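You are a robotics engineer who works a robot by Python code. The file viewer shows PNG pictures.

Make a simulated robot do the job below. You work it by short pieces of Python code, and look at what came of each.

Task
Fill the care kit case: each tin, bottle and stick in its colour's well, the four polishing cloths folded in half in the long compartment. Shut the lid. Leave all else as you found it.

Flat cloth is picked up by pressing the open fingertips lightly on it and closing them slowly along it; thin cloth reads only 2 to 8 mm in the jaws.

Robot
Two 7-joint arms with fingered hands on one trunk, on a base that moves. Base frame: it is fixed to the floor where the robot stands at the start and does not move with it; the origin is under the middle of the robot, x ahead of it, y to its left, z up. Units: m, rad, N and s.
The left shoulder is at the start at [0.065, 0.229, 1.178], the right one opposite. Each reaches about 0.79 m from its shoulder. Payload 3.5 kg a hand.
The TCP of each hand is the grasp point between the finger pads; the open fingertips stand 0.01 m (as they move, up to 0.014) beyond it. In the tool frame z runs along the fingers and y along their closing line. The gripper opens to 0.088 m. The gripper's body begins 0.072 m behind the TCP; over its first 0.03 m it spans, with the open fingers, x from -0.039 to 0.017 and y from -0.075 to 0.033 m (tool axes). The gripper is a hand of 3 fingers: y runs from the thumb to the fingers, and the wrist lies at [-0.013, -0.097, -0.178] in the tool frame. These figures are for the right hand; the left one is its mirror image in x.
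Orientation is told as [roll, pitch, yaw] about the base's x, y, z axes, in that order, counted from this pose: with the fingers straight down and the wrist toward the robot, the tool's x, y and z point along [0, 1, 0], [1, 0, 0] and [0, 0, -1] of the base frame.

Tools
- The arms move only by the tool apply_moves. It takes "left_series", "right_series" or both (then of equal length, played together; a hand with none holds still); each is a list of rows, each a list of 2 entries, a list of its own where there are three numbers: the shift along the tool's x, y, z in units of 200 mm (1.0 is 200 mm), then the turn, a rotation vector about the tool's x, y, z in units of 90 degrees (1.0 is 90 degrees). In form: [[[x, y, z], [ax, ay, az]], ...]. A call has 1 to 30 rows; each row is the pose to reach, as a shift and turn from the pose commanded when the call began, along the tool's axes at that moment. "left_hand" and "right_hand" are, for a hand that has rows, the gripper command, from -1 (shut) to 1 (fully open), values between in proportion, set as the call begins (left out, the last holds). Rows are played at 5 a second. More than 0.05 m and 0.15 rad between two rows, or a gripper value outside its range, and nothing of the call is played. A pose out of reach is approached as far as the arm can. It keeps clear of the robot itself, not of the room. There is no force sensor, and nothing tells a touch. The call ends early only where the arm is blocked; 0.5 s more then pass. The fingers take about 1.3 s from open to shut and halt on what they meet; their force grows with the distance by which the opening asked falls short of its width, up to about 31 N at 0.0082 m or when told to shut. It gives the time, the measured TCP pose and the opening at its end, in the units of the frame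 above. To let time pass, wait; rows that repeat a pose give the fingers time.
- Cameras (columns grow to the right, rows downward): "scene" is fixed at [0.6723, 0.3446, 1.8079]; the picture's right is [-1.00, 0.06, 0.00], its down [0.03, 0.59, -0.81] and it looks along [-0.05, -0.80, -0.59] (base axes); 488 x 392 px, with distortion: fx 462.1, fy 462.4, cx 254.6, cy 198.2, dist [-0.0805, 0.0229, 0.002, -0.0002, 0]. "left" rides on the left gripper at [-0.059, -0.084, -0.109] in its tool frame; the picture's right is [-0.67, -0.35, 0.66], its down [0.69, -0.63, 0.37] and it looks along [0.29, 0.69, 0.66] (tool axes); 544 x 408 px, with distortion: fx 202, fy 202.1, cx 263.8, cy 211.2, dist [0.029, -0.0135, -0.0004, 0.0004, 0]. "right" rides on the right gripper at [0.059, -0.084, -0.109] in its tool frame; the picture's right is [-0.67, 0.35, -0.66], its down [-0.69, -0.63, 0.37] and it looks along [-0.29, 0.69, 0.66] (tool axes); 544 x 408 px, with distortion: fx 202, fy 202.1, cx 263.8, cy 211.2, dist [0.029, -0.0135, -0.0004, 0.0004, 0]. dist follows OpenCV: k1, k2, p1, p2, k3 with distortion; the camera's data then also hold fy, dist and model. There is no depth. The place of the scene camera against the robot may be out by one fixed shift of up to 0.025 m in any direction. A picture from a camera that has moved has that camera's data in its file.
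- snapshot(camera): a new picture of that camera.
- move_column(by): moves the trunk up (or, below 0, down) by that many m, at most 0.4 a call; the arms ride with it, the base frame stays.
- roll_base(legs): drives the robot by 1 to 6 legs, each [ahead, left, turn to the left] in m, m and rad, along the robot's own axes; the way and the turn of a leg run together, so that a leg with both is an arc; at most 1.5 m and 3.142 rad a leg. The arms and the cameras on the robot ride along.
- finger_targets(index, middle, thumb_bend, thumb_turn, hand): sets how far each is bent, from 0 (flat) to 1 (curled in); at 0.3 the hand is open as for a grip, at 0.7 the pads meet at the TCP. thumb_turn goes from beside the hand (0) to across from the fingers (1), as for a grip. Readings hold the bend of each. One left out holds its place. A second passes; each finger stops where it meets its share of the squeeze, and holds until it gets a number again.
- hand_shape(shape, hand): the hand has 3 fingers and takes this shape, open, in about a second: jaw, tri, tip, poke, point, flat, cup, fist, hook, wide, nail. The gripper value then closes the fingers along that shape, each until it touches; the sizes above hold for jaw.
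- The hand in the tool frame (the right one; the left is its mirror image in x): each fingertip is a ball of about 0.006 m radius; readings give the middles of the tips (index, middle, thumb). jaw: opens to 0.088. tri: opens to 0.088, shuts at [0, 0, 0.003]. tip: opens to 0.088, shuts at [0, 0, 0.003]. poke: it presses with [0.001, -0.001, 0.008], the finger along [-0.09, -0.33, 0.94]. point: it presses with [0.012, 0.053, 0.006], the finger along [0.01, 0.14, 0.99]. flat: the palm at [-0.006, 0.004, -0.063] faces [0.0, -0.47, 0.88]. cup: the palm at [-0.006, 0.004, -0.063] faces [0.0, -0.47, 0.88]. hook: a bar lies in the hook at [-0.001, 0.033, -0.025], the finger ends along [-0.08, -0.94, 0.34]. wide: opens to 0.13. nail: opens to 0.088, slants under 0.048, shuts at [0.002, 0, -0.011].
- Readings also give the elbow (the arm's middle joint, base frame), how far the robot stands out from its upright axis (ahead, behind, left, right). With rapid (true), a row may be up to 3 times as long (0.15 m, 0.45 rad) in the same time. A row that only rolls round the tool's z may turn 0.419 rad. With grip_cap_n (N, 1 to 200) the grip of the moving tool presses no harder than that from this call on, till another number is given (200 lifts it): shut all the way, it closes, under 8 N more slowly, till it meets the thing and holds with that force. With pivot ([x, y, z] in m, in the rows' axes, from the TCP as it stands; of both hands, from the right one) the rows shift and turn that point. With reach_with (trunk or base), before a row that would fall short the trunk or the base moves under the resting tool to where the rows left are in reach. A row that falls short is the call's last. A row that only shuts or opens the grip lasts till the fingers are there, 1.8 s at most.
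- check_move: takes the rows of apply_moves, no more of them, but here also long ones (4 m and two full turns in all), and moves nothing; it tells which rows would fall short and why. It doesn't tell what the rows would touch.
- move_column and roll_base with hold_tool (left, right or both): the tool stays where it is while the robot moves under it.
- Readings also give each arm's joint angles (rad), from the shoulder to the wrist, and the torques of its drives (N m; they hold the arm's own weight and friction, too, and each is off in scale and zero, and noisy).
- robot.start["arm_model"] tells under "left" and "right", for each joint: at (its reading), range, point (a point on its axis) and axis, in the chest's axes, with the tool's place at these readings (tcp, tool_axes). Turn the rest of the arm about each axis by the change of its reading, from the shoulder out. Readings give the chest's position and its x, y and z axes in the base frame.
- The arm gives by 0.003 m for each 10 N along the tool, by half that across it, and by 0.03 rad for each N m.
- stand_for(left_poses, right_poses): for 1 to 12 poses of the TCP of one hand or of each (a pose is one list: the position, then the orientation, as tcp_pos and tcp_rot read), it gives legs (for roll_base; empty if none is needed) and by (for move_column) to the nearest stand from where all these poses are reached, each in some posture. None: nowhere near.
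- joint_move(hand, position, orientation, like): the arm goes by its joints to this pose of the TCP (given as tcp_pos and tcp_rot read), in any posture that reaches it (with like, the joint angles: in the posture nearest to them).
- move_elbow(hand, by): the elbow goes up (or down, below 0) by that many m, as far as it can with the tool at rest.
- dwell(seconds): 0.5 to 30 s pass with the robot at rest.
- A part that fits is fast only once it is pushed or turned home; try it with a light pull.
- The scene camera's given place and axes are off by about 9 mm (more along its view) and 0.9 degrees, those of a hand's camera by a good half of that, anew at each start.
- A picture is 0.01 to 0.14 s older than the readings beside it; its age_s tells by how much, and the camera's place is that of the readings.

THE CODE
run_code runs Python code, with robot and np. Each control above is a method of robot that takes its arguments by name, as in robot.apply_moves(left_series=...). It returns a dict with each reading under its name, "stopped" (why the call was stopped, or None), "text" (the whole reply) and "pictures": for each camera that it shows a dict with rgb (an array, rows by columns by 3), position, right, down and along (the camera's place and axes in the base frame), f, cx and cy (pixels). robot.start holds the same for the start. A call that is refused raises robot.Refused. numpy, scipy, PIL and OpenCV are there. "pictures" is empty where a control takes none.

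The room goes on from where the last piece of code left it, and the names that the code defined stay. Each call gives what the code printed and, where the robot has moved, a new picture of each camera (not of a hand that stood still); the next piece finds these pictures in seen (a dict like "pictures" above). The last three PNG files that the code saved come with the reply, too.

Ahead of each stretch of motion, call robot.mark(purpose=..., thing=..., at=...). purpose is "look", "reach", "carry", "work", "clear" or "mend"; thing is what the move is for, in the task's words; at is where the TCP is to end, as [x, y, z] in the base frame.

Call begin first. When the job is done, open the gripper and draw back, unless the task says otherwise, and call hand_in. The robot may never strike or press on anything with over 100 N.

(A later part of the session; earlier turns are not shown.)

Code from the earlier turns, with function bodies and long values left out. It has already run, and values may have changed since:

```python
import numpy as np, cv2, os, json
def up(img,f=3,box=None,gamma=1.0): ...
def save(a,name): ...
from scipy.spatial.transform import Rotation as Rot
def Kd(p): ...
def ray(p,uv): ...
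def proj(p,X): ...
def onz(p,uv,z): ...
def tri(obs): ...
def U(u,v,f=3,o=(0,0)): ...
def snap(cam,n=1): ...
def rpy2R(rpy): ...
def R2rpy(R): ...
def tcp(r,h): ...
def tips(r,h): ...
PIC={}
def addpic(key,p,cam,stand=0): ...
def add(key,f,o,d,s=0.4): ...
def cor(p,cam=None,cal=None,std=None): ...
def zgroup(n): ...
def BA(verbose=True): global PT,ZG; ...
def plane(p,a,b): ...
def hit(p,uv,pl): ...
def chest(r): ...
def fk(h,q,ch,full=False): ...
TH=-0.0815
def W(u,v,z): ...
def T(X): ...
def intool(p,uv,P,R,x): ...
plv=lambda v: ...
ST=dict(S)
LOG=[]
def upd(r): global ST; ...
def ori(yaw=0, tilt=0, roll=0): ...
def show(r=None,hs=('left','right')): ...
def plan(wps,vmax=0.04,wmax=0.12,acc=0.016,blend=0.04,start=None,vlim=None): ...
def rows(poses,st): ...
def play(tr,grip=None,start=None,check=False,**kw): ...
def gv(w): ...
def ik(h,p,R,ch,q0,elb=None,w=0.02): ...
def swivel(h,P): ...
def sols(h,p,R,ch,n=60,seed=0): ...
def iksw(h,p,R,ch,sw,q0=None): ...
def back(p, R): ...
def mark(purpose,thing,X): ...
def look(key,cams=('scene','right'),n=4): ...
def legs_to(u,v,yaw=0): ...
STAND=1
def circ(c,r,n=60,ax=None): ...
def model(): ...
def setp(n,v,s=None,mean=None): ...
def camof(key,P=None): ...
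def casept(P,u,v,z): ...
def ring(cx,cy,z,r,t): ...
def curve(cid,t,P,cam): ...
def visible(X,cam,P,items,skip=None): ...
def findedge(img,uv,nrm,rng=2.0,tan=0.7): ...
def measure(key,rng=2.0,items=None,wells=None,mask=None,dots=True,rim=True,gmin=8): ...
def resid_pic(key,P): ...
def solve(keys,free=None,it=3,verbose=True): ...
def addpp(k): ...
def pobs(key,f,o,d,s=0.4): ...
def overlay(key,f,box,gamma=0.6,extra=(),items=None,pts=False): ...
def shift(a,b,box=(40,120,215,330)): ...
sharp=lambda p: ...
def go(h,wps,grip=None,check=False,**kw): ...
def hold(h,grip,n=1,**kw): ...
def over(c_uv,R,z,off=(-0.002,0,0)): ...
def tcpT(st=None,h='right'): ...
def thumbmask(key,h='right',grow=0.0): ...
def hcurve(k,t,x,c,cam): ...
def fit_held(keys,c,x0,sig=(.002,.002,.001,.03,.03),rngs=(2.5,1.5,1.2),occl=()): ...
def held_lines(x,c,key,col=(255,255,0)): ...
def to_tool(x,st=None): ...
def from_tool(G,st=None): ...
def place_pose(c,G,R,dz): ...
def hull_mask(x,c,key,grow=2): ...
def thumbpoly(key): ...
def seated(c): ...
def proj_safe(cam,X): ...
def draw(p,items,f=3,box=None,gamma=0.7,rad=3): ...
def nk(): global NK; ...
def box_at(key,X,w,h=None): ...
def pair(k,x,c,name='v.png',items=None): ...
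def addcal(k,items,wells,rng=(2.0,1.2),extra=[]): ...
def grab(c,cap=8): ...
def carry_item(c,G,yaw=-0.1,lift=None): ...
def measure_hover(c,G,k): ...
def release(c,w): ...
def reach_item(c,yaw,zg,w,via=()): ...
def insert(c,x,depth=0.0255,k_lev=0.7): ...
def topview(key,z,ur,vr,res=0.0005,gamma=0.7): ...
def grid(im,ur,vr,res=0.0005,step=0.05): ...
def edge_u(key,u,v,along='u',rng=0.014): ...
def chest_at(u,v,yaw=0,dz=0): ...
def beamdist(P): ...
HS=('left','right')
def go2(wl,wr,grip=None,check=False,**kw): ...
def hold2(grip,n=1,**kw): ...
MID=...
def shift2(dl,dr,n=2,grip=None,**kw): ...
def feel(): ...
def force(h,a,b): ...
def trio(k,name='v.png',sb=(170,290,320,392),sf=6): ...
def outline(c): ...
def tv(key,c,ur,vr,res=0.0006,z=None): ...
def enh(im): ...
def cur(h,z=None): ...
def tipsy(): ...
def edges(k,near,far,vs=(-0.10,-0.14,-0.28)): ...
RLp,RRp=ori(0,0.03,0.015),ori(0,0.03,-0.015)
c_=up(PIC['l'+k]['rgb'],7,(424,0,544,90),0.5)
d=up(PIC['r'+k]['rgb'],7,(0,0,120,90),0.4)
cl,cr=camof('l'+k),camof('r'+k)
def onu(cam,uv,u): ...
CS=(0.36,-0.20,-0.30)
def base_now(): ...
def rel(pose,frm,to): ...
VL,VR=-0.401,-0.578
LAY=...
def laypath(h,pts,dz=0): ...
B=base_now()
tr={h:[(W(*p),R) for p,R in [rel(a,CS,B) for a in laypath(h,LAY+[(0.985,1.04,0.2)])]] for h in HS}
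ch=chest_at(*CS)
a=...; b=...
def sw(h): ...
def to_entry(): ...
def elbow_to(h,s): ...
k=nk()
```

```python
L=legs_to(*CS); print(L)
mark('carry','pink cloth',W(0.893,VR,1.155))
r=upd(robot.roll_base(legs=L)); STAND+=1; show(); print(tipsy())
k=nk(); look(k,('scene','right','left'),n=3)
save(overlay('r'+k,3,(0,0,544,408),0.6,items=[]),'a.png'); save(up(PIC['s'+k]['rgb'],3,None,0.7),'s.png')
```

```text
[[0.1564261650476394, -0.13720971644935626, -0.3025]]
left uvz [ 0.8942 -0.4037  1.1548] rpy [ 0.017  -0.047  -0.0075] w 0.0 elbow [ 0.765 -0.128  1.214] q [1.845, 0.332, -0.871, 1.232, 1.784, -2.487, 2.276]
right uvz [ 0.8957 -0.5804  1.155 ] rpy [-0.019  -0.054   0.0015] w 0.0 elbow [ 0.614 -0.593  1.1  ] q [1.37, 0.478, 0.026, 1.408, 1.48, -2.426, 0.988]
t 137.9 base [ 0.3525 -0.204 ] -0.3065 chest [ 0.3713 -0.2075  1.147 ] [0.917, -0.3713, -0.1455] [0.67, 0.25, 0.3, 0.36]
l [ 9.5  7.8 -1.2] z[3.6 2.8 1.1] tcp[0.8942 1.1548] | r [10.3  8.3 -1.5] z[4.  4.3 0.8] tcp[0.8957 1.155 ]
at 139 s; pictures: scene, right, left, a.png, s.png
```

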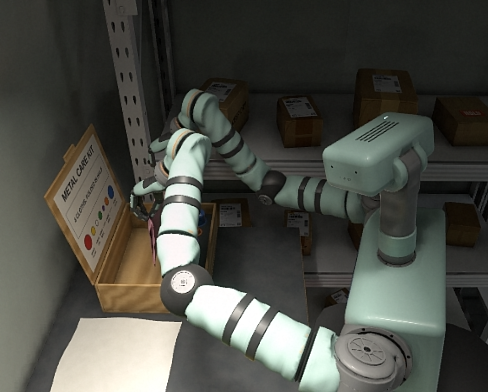

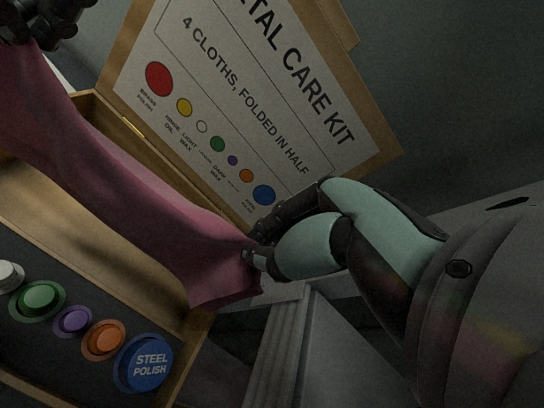

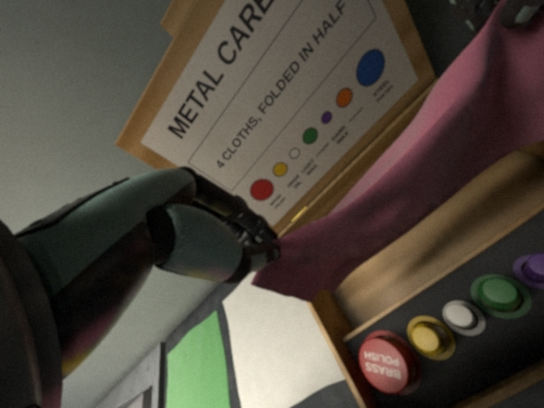

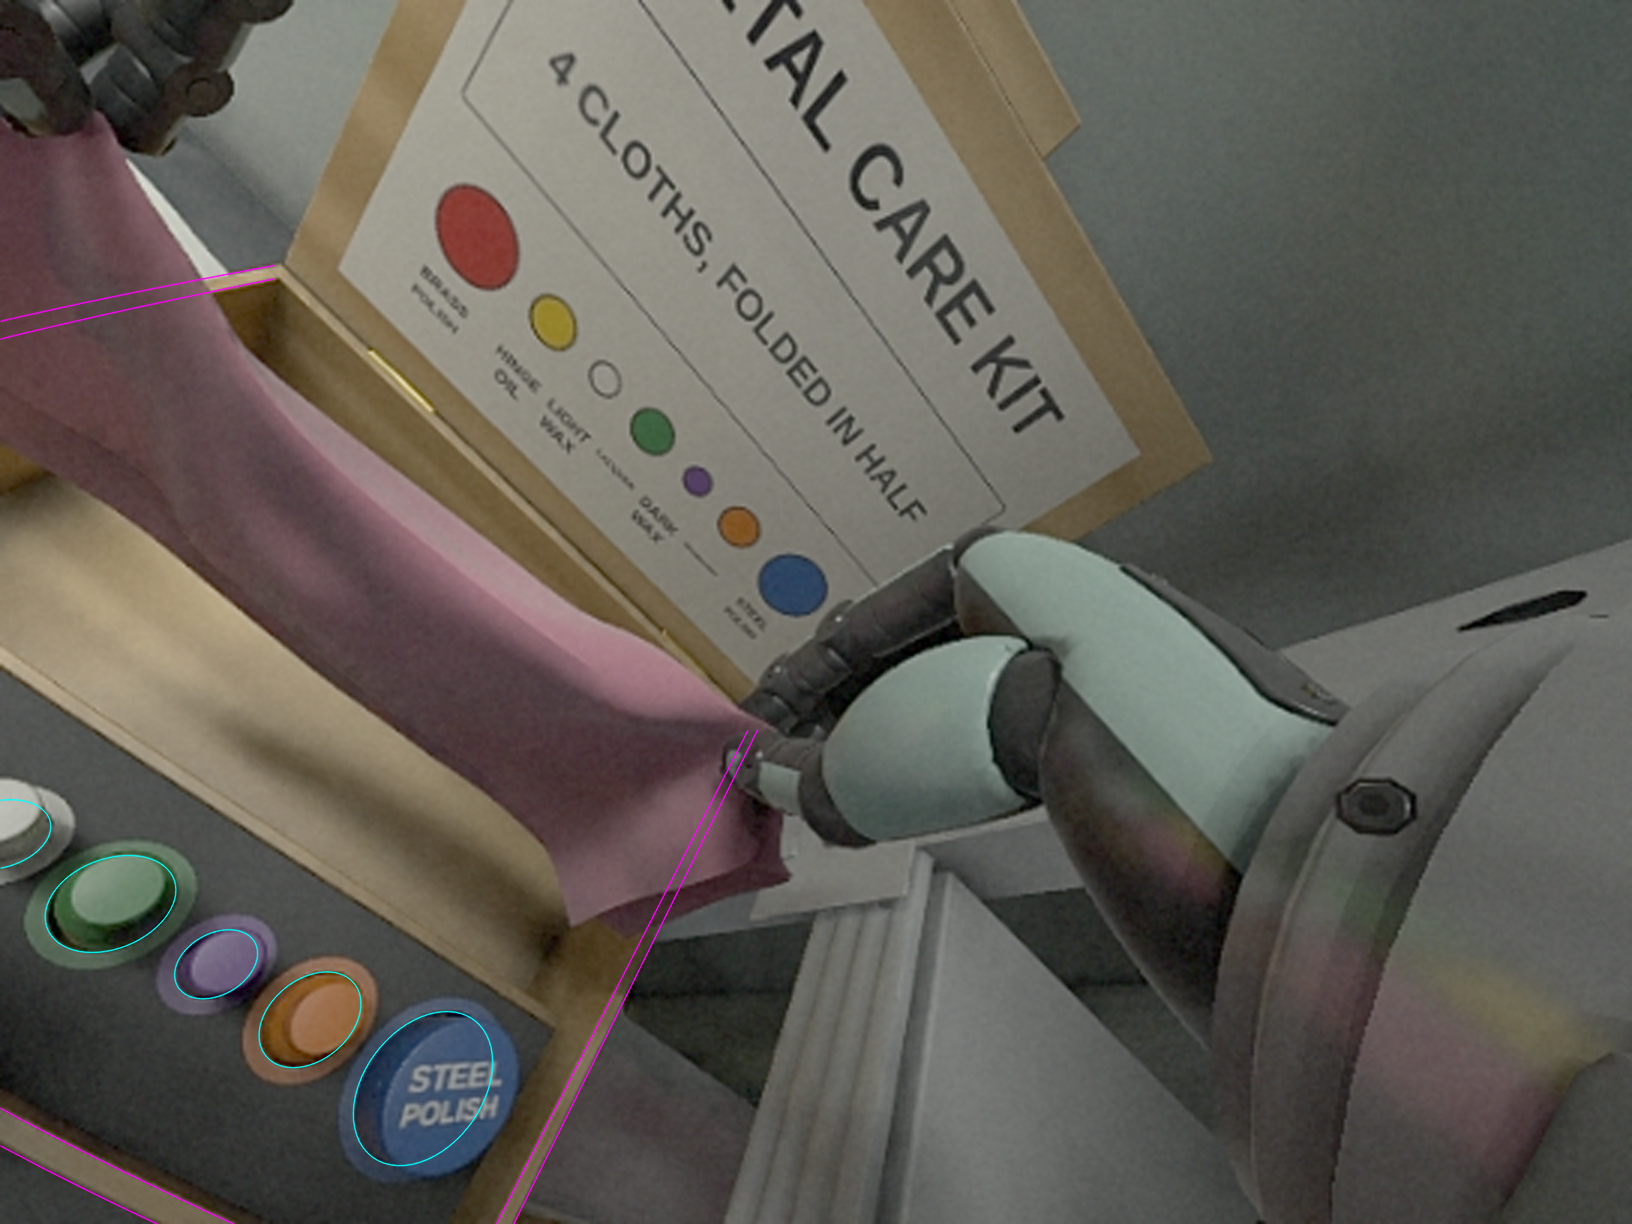

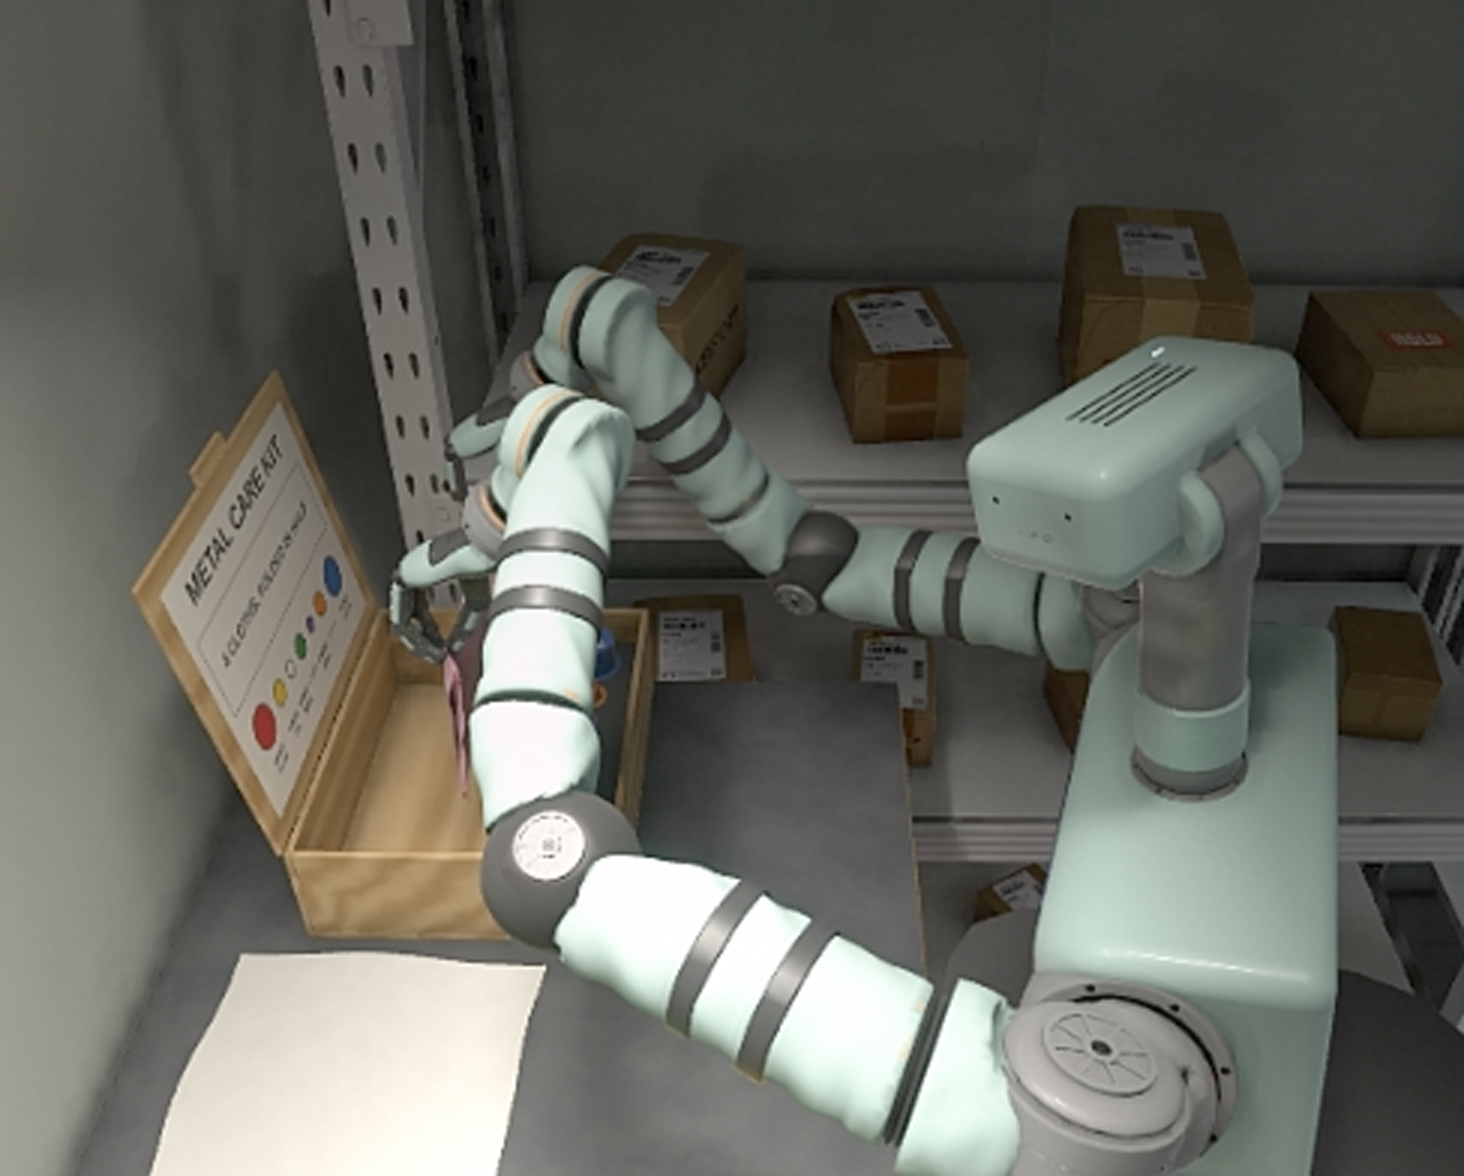

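```python
pts=[(0.895,1.085,0.06),(0.886,1.058,0.08)]
kw=dict(vlim=[0.022,0.012],acc=0.008,blend=[0.012,0])
r=go2(laypath('left',pts),laypath('right',pts),check=True,**kw); assert 'every row' in r['text']
r=go2(laypath('left',pts),laypath('right',pts),**kw); show(); print(tipsy(),sw('left'),sw('right'),beamdist(fk('right',ST['right_joint angles'],chest(ST),True)[2]))
k=nk(); look(k,('scene','right','left'),n=2)
def three(k,name='v.png'):
    save(np.hstack([up(PIC['l'+k]['rgb'],2.5,(190,0,544,408),0.7),up(PIC['r'+k]['rgb'],2.5,(0,0,354,408),0.6)]),name)
three(k); save(up(PIC['s'+k]['rgb'],7,(80,150,240,320),0.7),'s.png')
```

```text
8 rows; every row is in reach
left uvz [ 0.8858 -0.4007  1.0581] rpy [ 0.014  -0.082  -0.0005] w 0.0 elbow [ 0.777 -0.112  1.15 ] q [1.648, 0.337, -0.963, 1.433, 1.614, -2.409, 2.37]
right uvz [ 0.8849 -0.5769  1.0578] rpy [-0.017  -0.082  -0.0005] w 0.0 elbow [ 0.579 -0.598  1.016] q [1.089, 0.445, 0.003, 1.62, 1.314, -2.213, 0.871]
t 141.1 base [ 0.3524 -0.2038] -0.3045 chest [ 0.3709 -0.2067  1.1461] [0.917, -0.3713, -0.1459] [0.66, 0.25, 0.3, 0.38]
l [ 9.5  7.8 -1.2] z[3.6 2.8 1.1] tcp[0.8858 1.0581] | r [10.3  8.3 -1.5] z[4.  4.3 0.8] tcp[0.8849 1.0578] 74 22 0.11126312703411696
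at 142 s; pictures: scene, right, left, v.png, s.png
```

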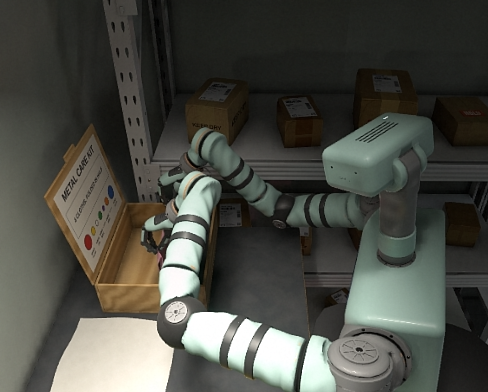

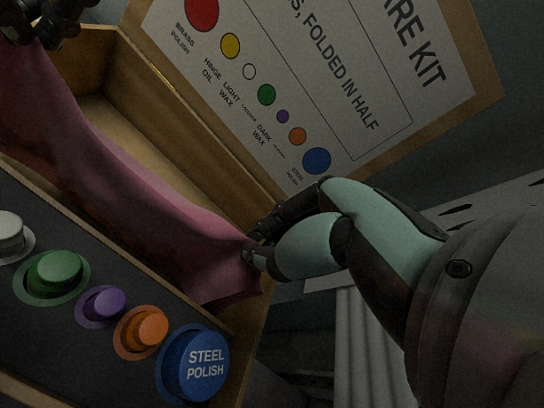

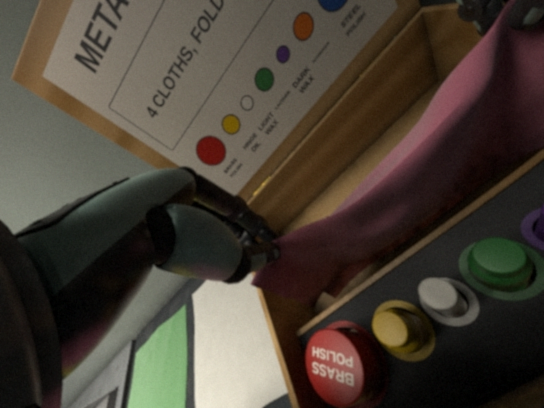

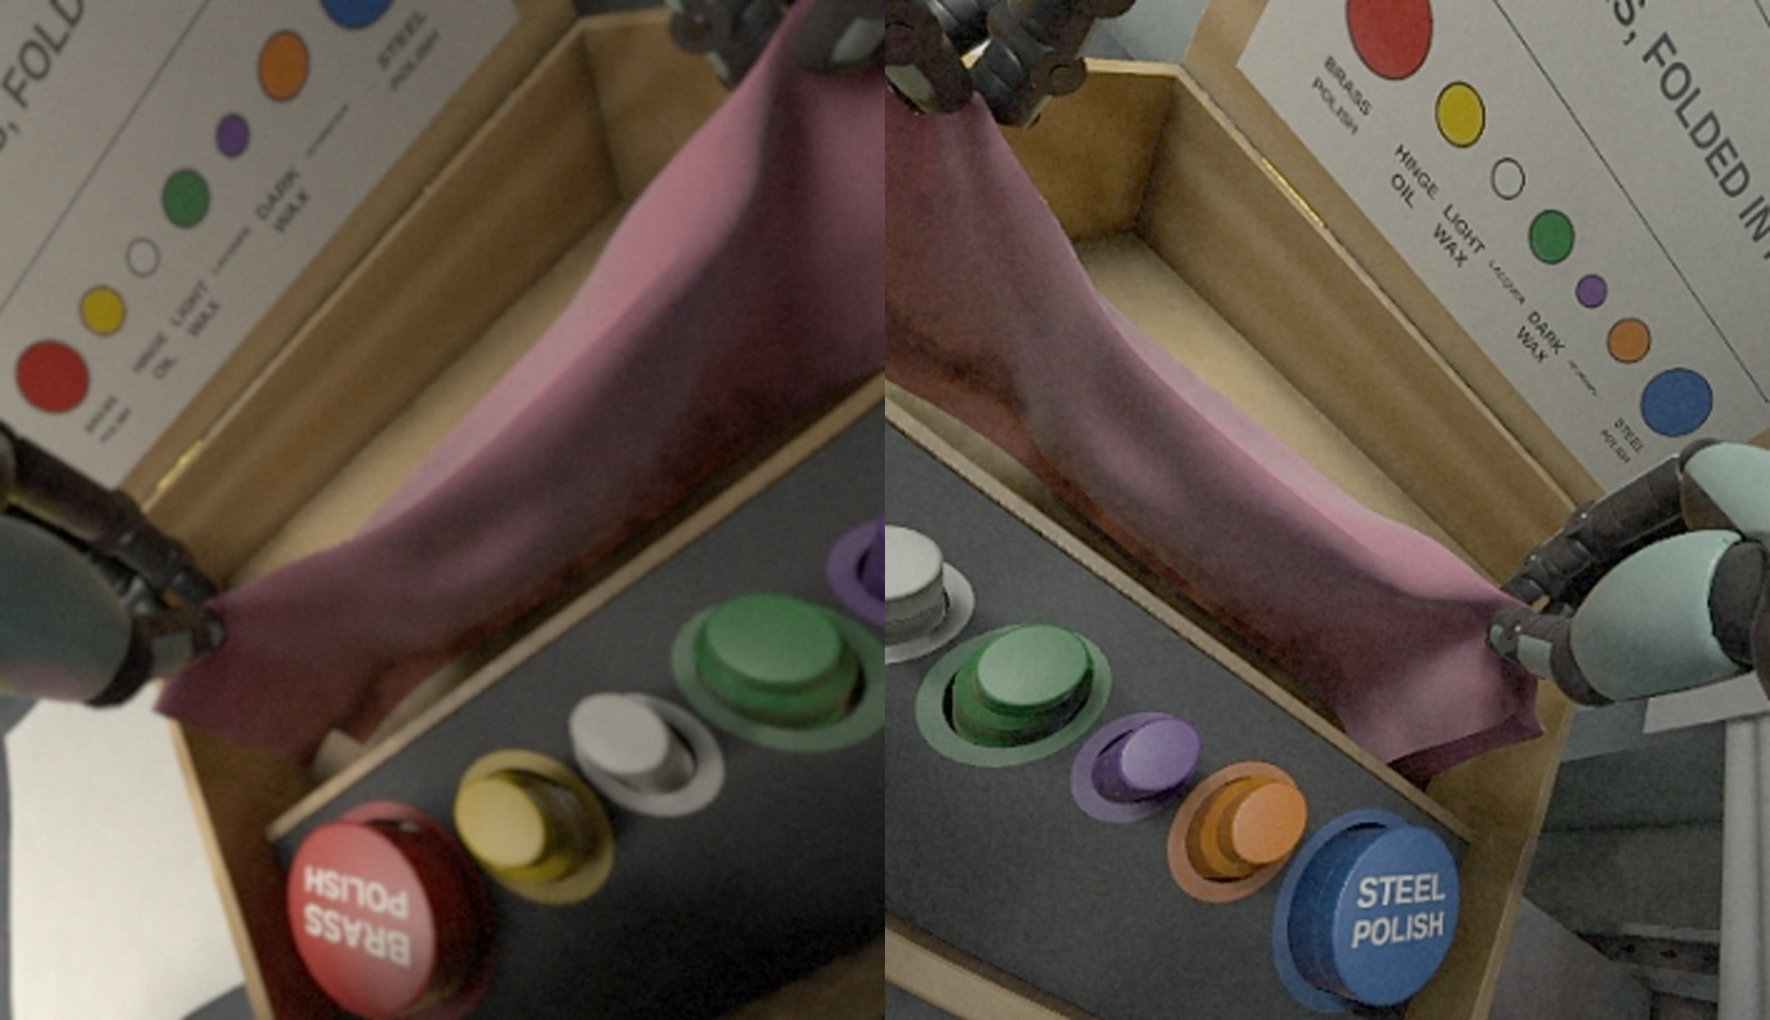

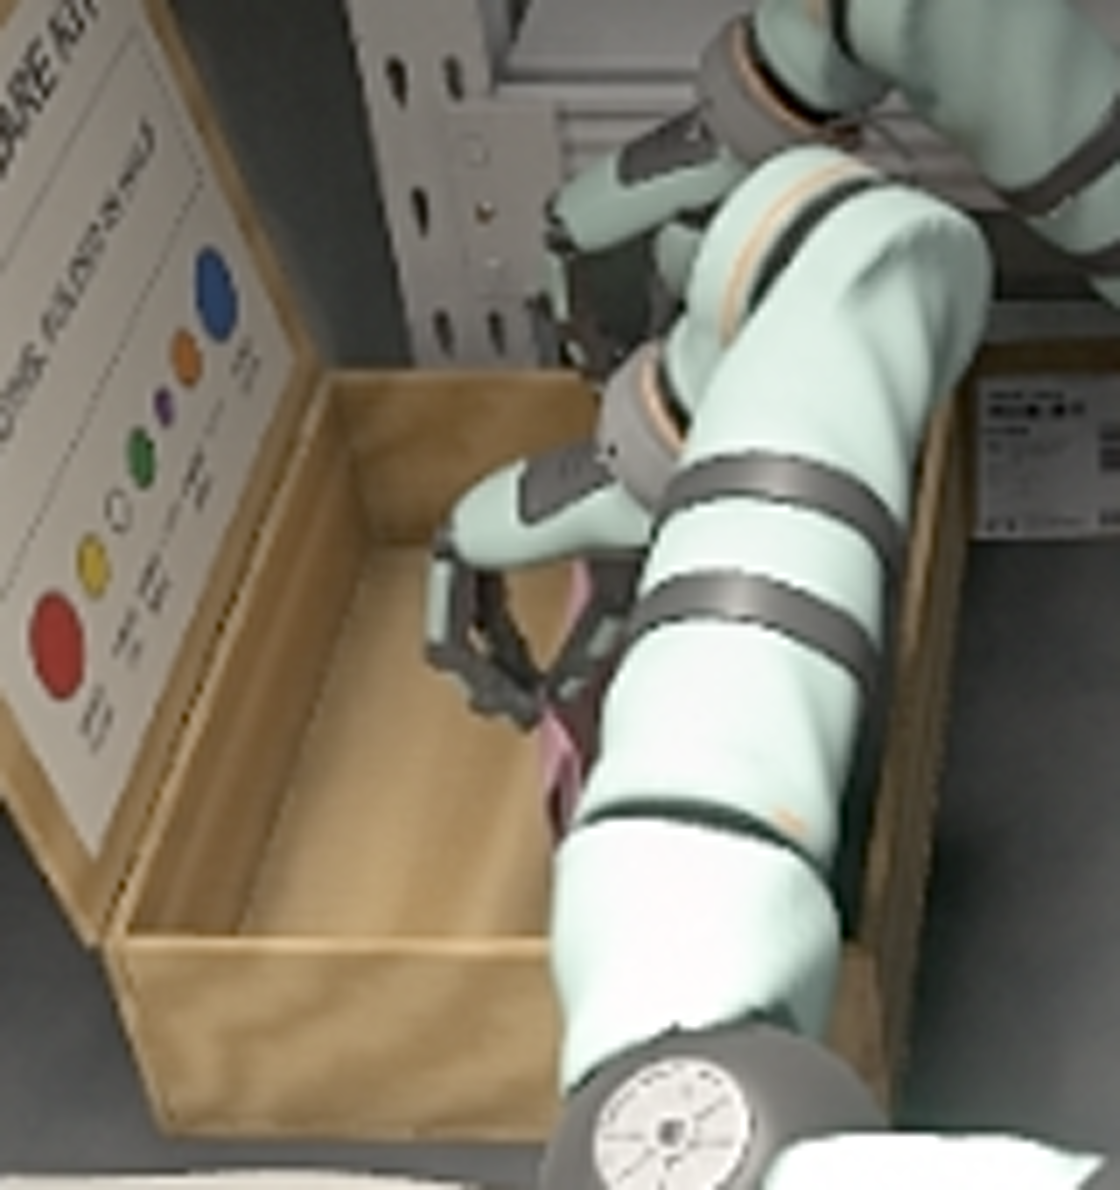

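```python
ARC=[(0.885,1.038,0.08),(0.907,1.019,0.10),(0.946,0.987,0.13),(0.977,0.953,0.16),(0.994,0.927,0.17)]
kw=dict(vlim=[0.012,0.016,0.018,0.016,0.012],acc=0.008,blend=0.015)
r=go2(laypath('left',ARC),laypath('right',ARC),check=True,**kw); assert 'every row' in r['text']
mark('carry','pink cloth',W(0.994,VR,0.927))
r=go2(laypath('left',ARC),laypath('right',ARC),**kw); show(); print(tipsy(),sw('left'),sw('right'))
k=nk(); look(k,('scene','right','left'),n=2); three(k); save(up(PIC['s'+k]['rgb'],7,(80,150,240,320),0.7),'s.png')
```

```text
14 rows; every row is in reach
left uvz [ 0.994  -0.4015  0.9272] rpy [ 0.016  -0.169   0.0045] w 0.0 elbow [ 0.764 -0.121  1.093] q [1.492, 0.248, -1.105, 1.004, 0.995, -1.691, 1.887]
right uvz [ 0.9945 -0.5782  0.9277] rpy [-0.017  -0.166   0.0025] w 0.0 elbow [ 0.591 -0.566  1.008] q [1.1, 0.339, -0.129, 1.063, 0.846, -1.344, 0.342]
t 145.7 base [ 0.3524 -0.2038] -0.3045 chest [ 0.3707 -0.2063  1.1469] [0.9171, -0.3713, -0.1449] [0.76, 0.25, 0.3, 0.34]
l [ 9.5  7.8 -1.2] z[3.6 2.8 1.1] tcp[0.994  0.9272] | r [10.3  8.3 -1.5] z[4.  4.3 0.8] tcp[0.9945 0.9277] 75 24
at 146 s; pictures: scene, right, left, v.png, s.png
```

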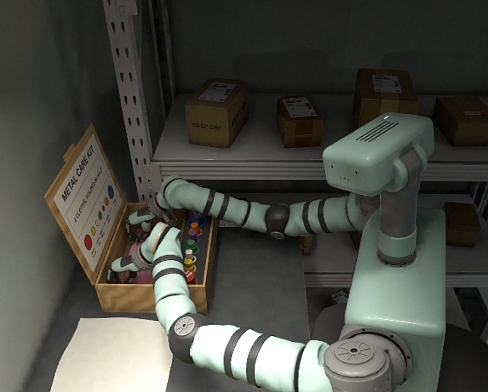

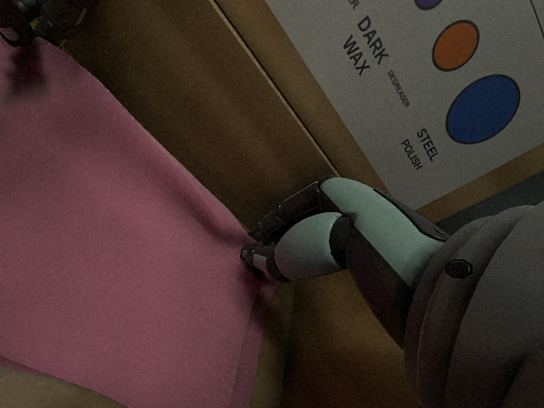

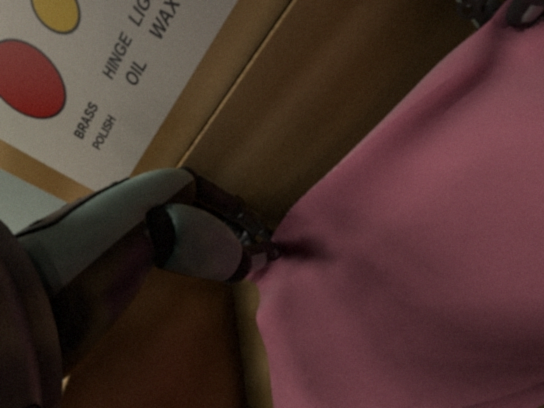

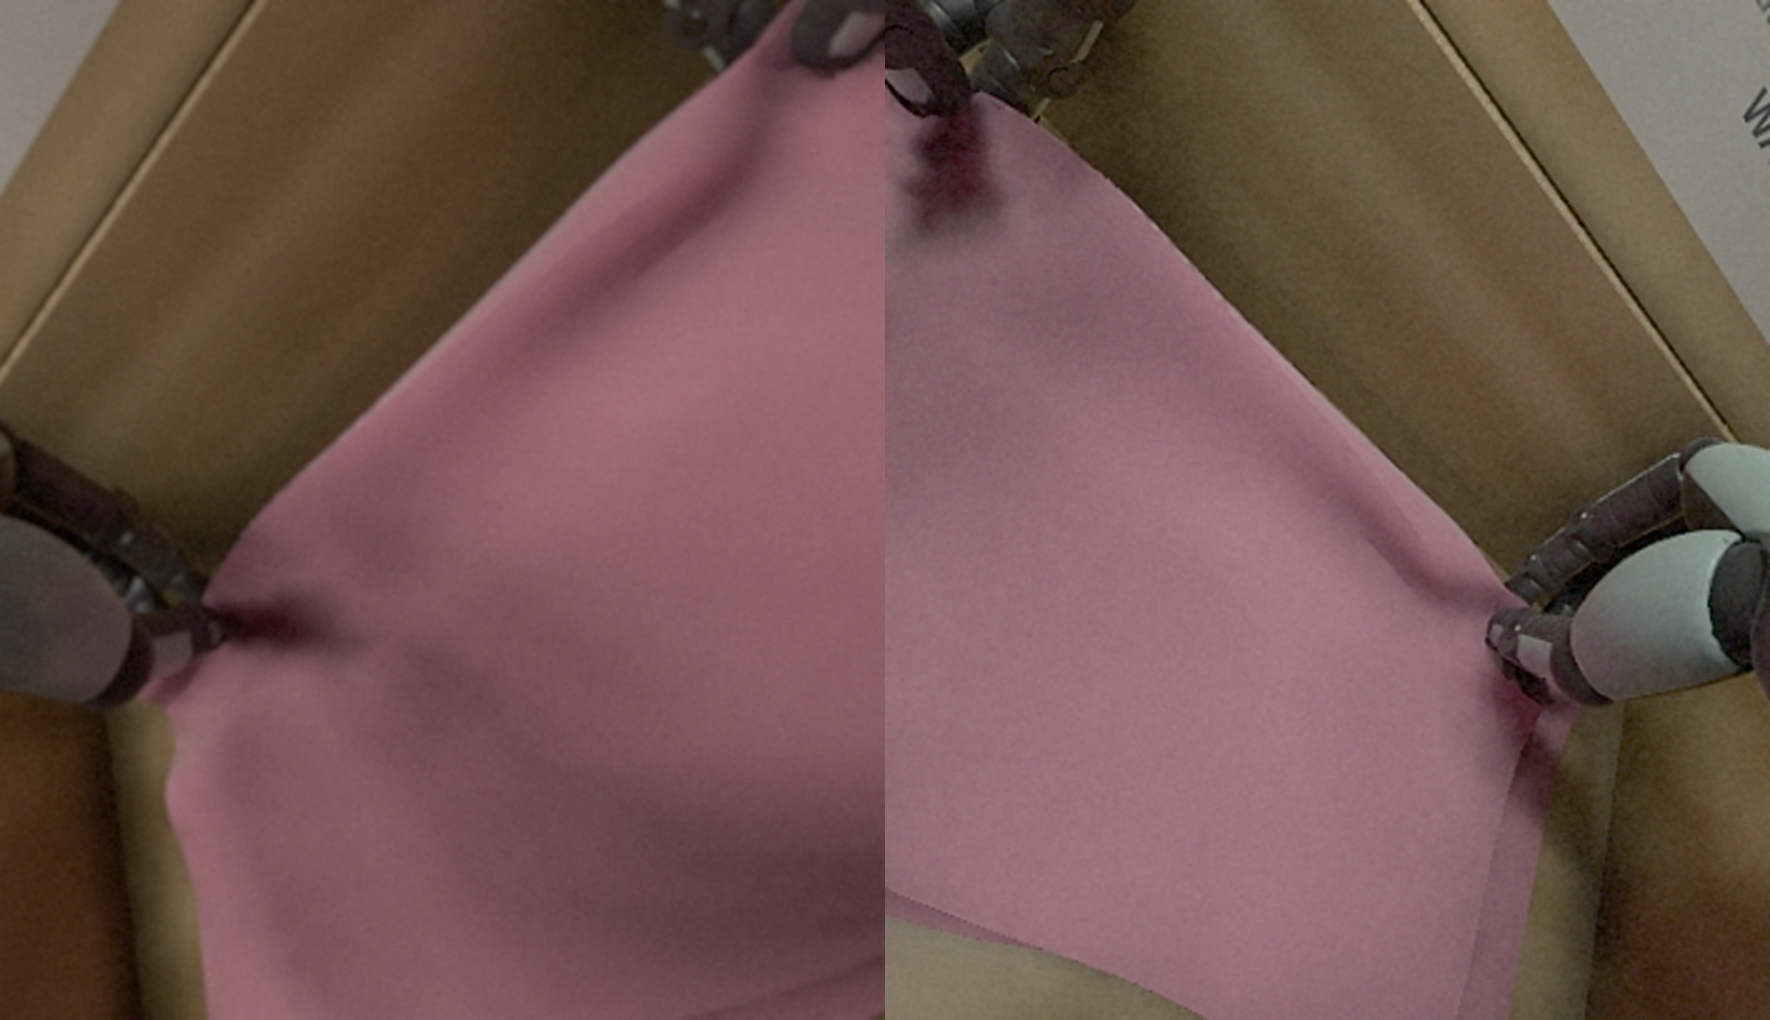

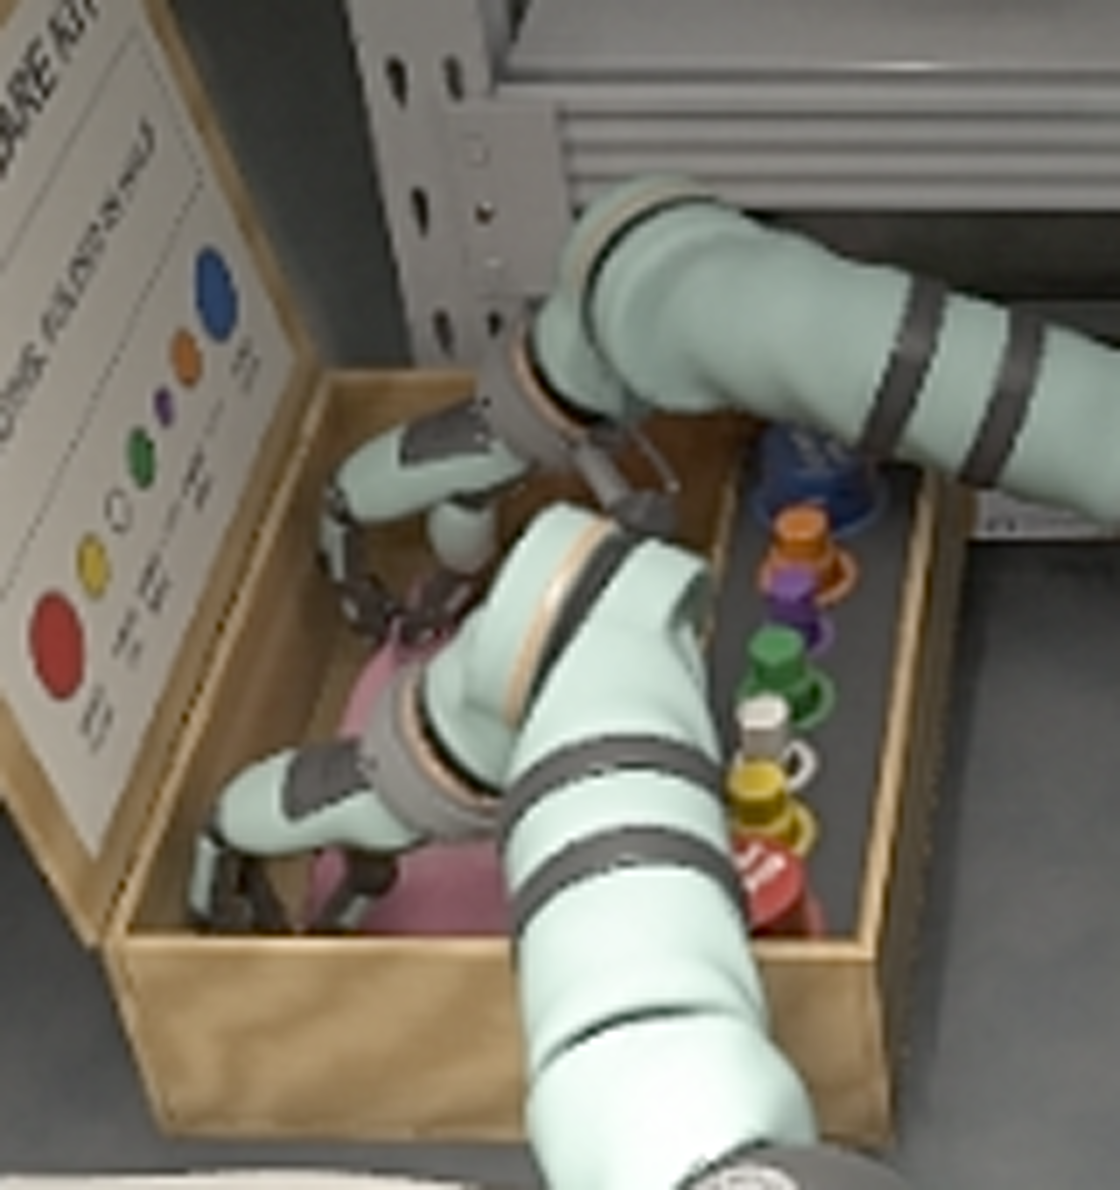

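```python
mark('clear','pink cloth',W(0.975,VR,1.05))
r=shift2((0.001,0,0.006),(0.001,0,0.006),n=1)
for h in HS: r=upd(robot.finger_targets(thumb_bend=0.3,hand=h))
print(tipsy())
UP=[(0.993,0.97,0.15),(0.975,1.055,0.10)]
kw=dict(vlim=[0.02,0.03],blend=0.02)
r=go2(laypath('left',UP),laypath('right',UP),**kw); show()
k=nk(); look(k,('scene','right','left'),n=3); three(k)
uc,vc=(0.84,1.06),(-0.67,-0.32)
save(np.vstack([np.hstack([tv(c+k,None,uc,vc,0.00045,0.910) for c in 'lr']),np.hstack([tv('s'+k,None,uc,vc,0.00045,0.910)]*2)]),'a.png')
```

```text
l [  6.9   6.9 -49.4] z[3.5 2.3 1.5] tcp[0.9944 0.9331] | r [  6.4   6.2 -48.4] z[2.5 2.  0.9] tcp[0.9953 0.9331]
left uvz [ 0.976  -0.4009  1.0554] rpy [ 0.014  -0.101  -0.0055] w 0.0423 elbow [ 0.772 -0.122  1.157] q [1.669, 0.307, -0.946, 1.073, 1.297, -1.998, 1.89]
right uvz [ 0.9754 -0.5789  1.0547] rpy [-0.014  -0.101   0.0015] w 0.0426 elbow [ 0.617 -0.571  1.069] q [1.295, 0.384, -0.042, 1.133, 1.035, -1.798, 0.543]
t 150.9 base [ 0.3524 -0.2038] -0.3045 chest [ 0.3708 -0.2066  1.1477] [0.9172, -0.3713, -0.1445] [0.75, 0.25, 0.3, 0.34]
at 151 s; pictures: scene, right, left, v.png, a.png
```

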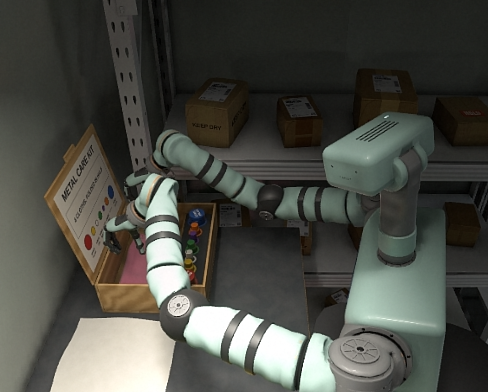

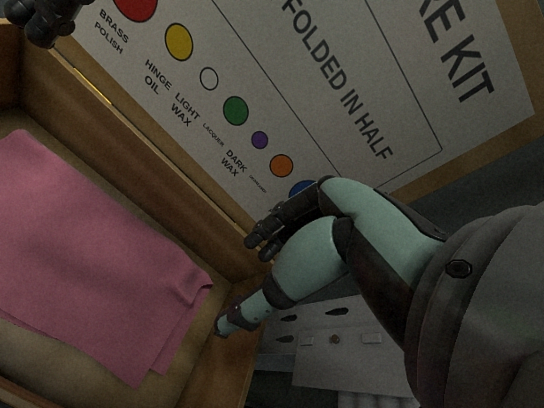

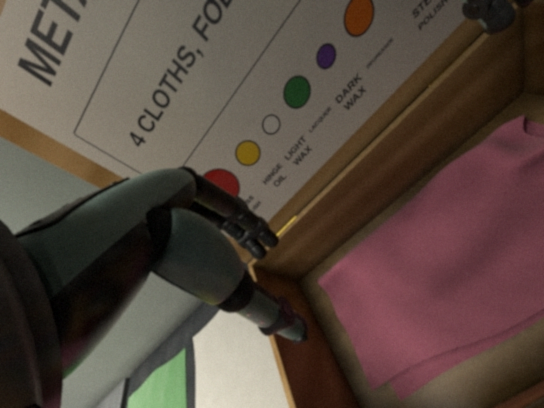

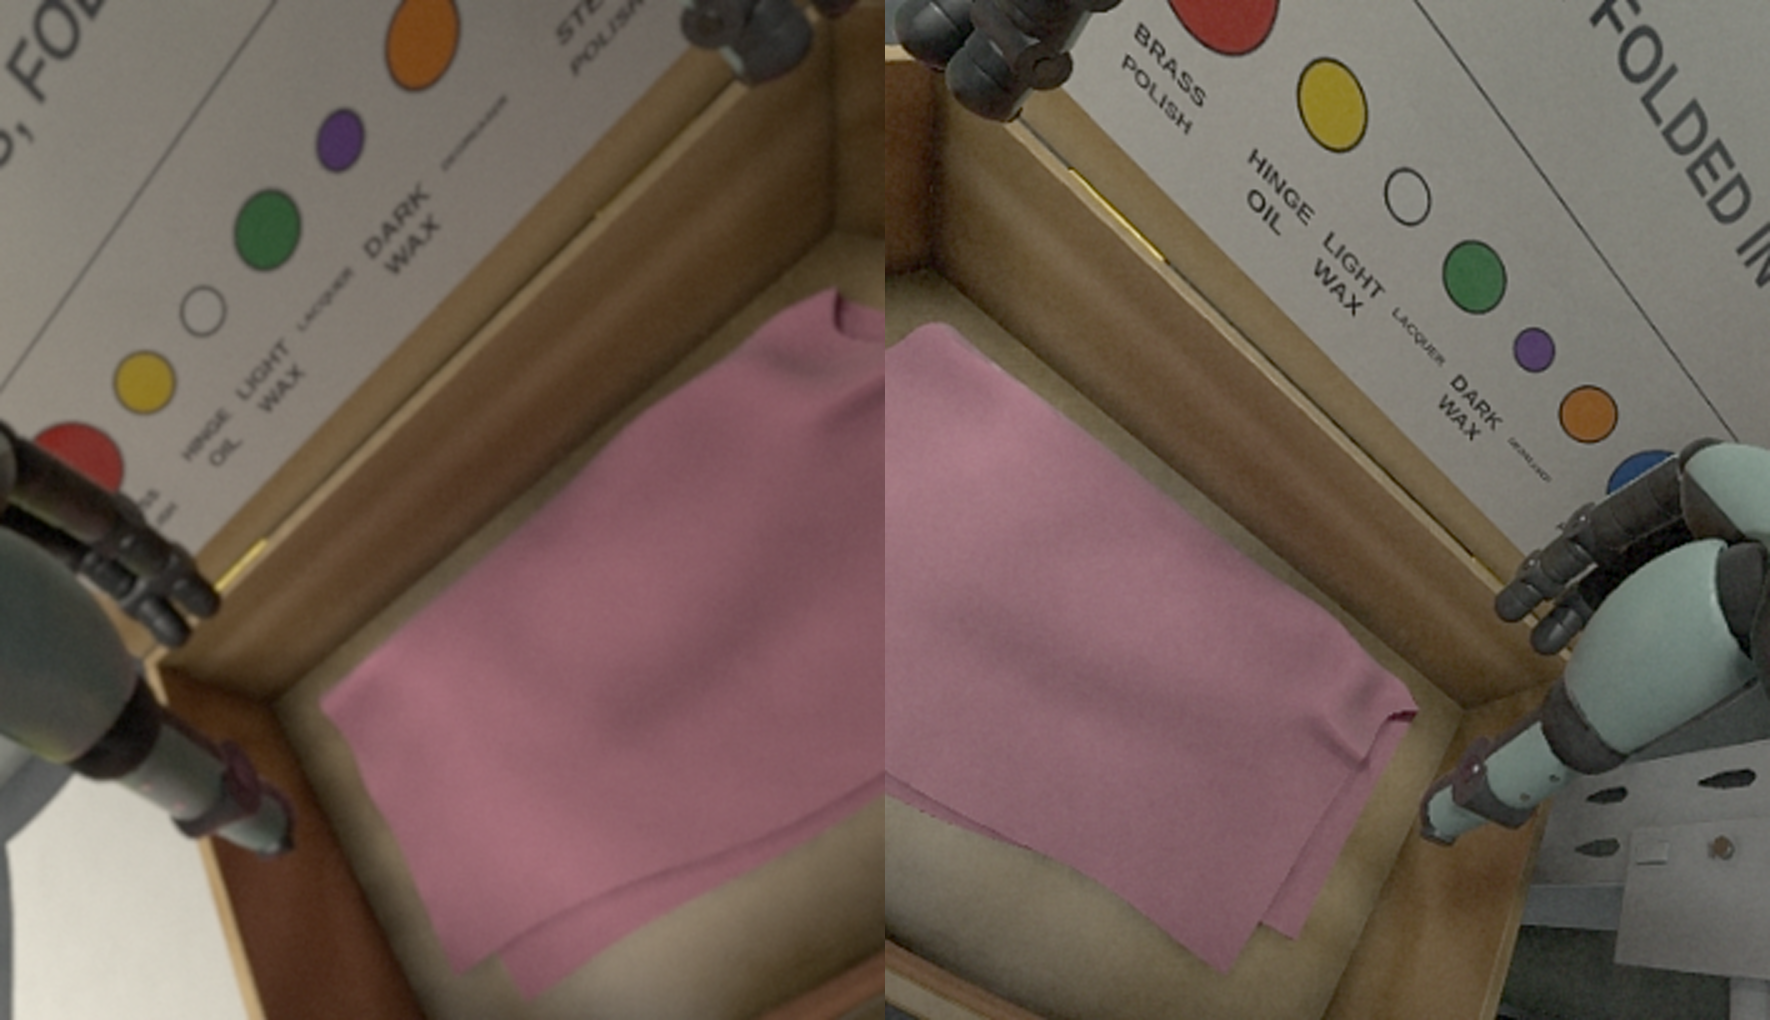

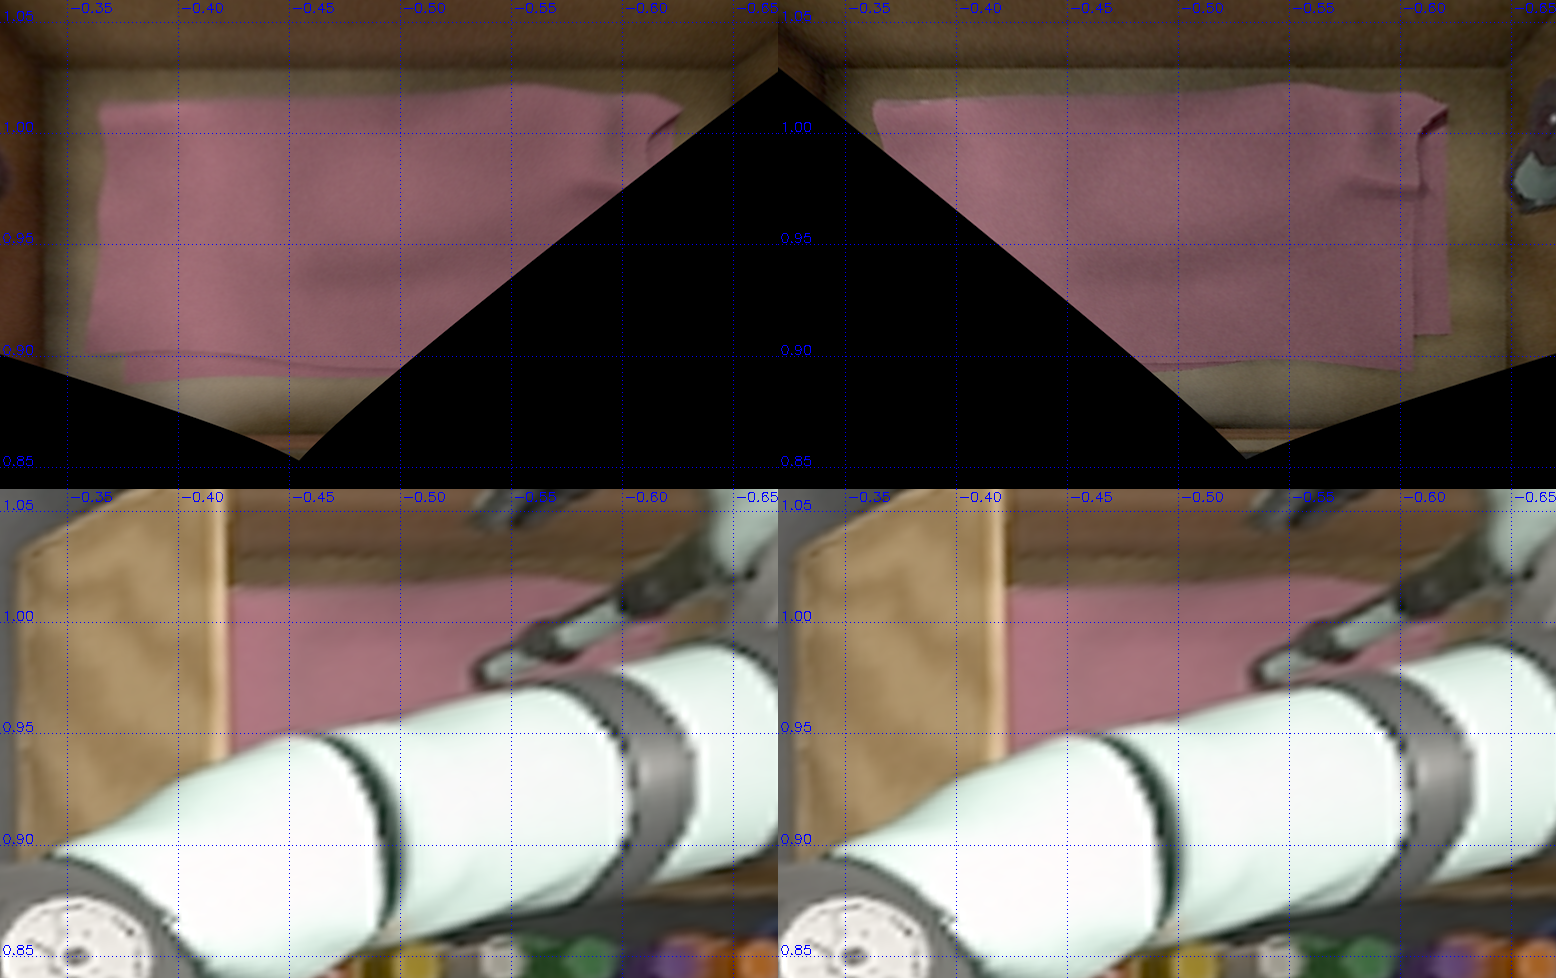

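```python
def boxdist(X,lo,hi): return np.linalg.norm(np.maximum(0,np.maximum(np.array(lo)-X,X-np.array(hi))))
def armclear(P):
    P=T(P); d=[9,9]
    for a,b in((P[1],P[3]),(P[3],P[4]),(P[4],P[5])):
        for s in np.linspace(0,1,15):
            X=a+(b-a)*s; d[0]=min(d[0],boxdist(X,(0.776,-0.654,0.9),(1.037,-0.3336,1.0))); d[1]=min(d[1],boxdist(X,(0.532,-0.66,0.88),(1.14,0.23,0.901)))
    return np.round(d,3)
print('now',armclear(fk('right',ST['right_joint angles'],chest(ST),True)[2]),'lay end',armclear(fk('right',LOG[-5]['right_joint angles'],chest(ST),True)[2]),LOG[-5]['right_tcp_pos'])
ch=chest(ST)
for s_ in(15,25,35,50):
    q,e1,e2,P=iksw('right',W(0.978,-0.277,0.91),RRp,ch,s_); print(s_,np.round(q,2),e1,T(P[3]),armclear(P),beamdist(P))
q,e1,e2,P=iksw('left',W(0.983,-0.104,0.91),RLp,ch,70); print(np.round(q,2),e1,T(P[3]),armclear(P))
def pinch_xy(c,shift=-0.006,half=0.087):
    (ul,vl),(ur_,vr_)=MID[c]; vc=(vl+vr_)/2
    return (ul+0.0205+shift,vc+half),(ur_+0.0205+shift,vc-half)
pl,pr=pinch_xy('white'); print(pl,pr)
wl=[((pl[0]-0.01,pl[1]-0.03,1.05),RLp),((*pl,0.98),RLp),((*pl,0.9145),RLp)]; wr=[((pr[0]-0.005,pr[1]-0.005,1.055),RRp),((*pr,0.98),RRp),((*pr,0.9145),RRp)]
kw=dict(vlim=[0.04,0.03,0.014],blend=[0.03,0.02,0])
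r=go2(wl,wr,check=True,**kw)
```

```text
now [0.126 0.167] lay end [0.051 0.107] [0.9441, -0.6572, 0.9277]
15 [ 1.23 -0.21 -0.27  0.94  0.44 -1.54  0.87] 2.635441232871962e-14 [ 0.6191 -0.3956  1.0154] [0.043 0.114] 0.2644638736186783
25 [ 1.26 -0.14 -0.41  0.94  0.57 -1.54  0.95] 2.992540209836562e-14 [ 0.6251 -0.4122  1.0217] [0.045 0.121] 0.2646207264700354
35 [ 1.29 -0.07 -0.55  0.95  0.7  -1.52  1.02] 2.2138687835667014e-13 [ 0.6311 -0.4276  1.031 ] [0.049 0.13 ] 0.2647786121380919
50 [ 1.37  0.02 -0.77  0.95  0.87 -1.47  1.13] 3.2004367991307134e-11 [ 0.6398 -0.4471  1.0501] [0.059 0.148] 0.26050442925163847
[ 0.88  0.99 -0.65  1.82  1.17 -1.76  1.65] 6.890627023388427e-11 [0.7365 0.1508 1.0424] [0.254 0.141]
(0.983, -0.10400000000000001) (0.9778, -0.278)
16 rows; every row is in reach
at 151 s; pictures: scene
```

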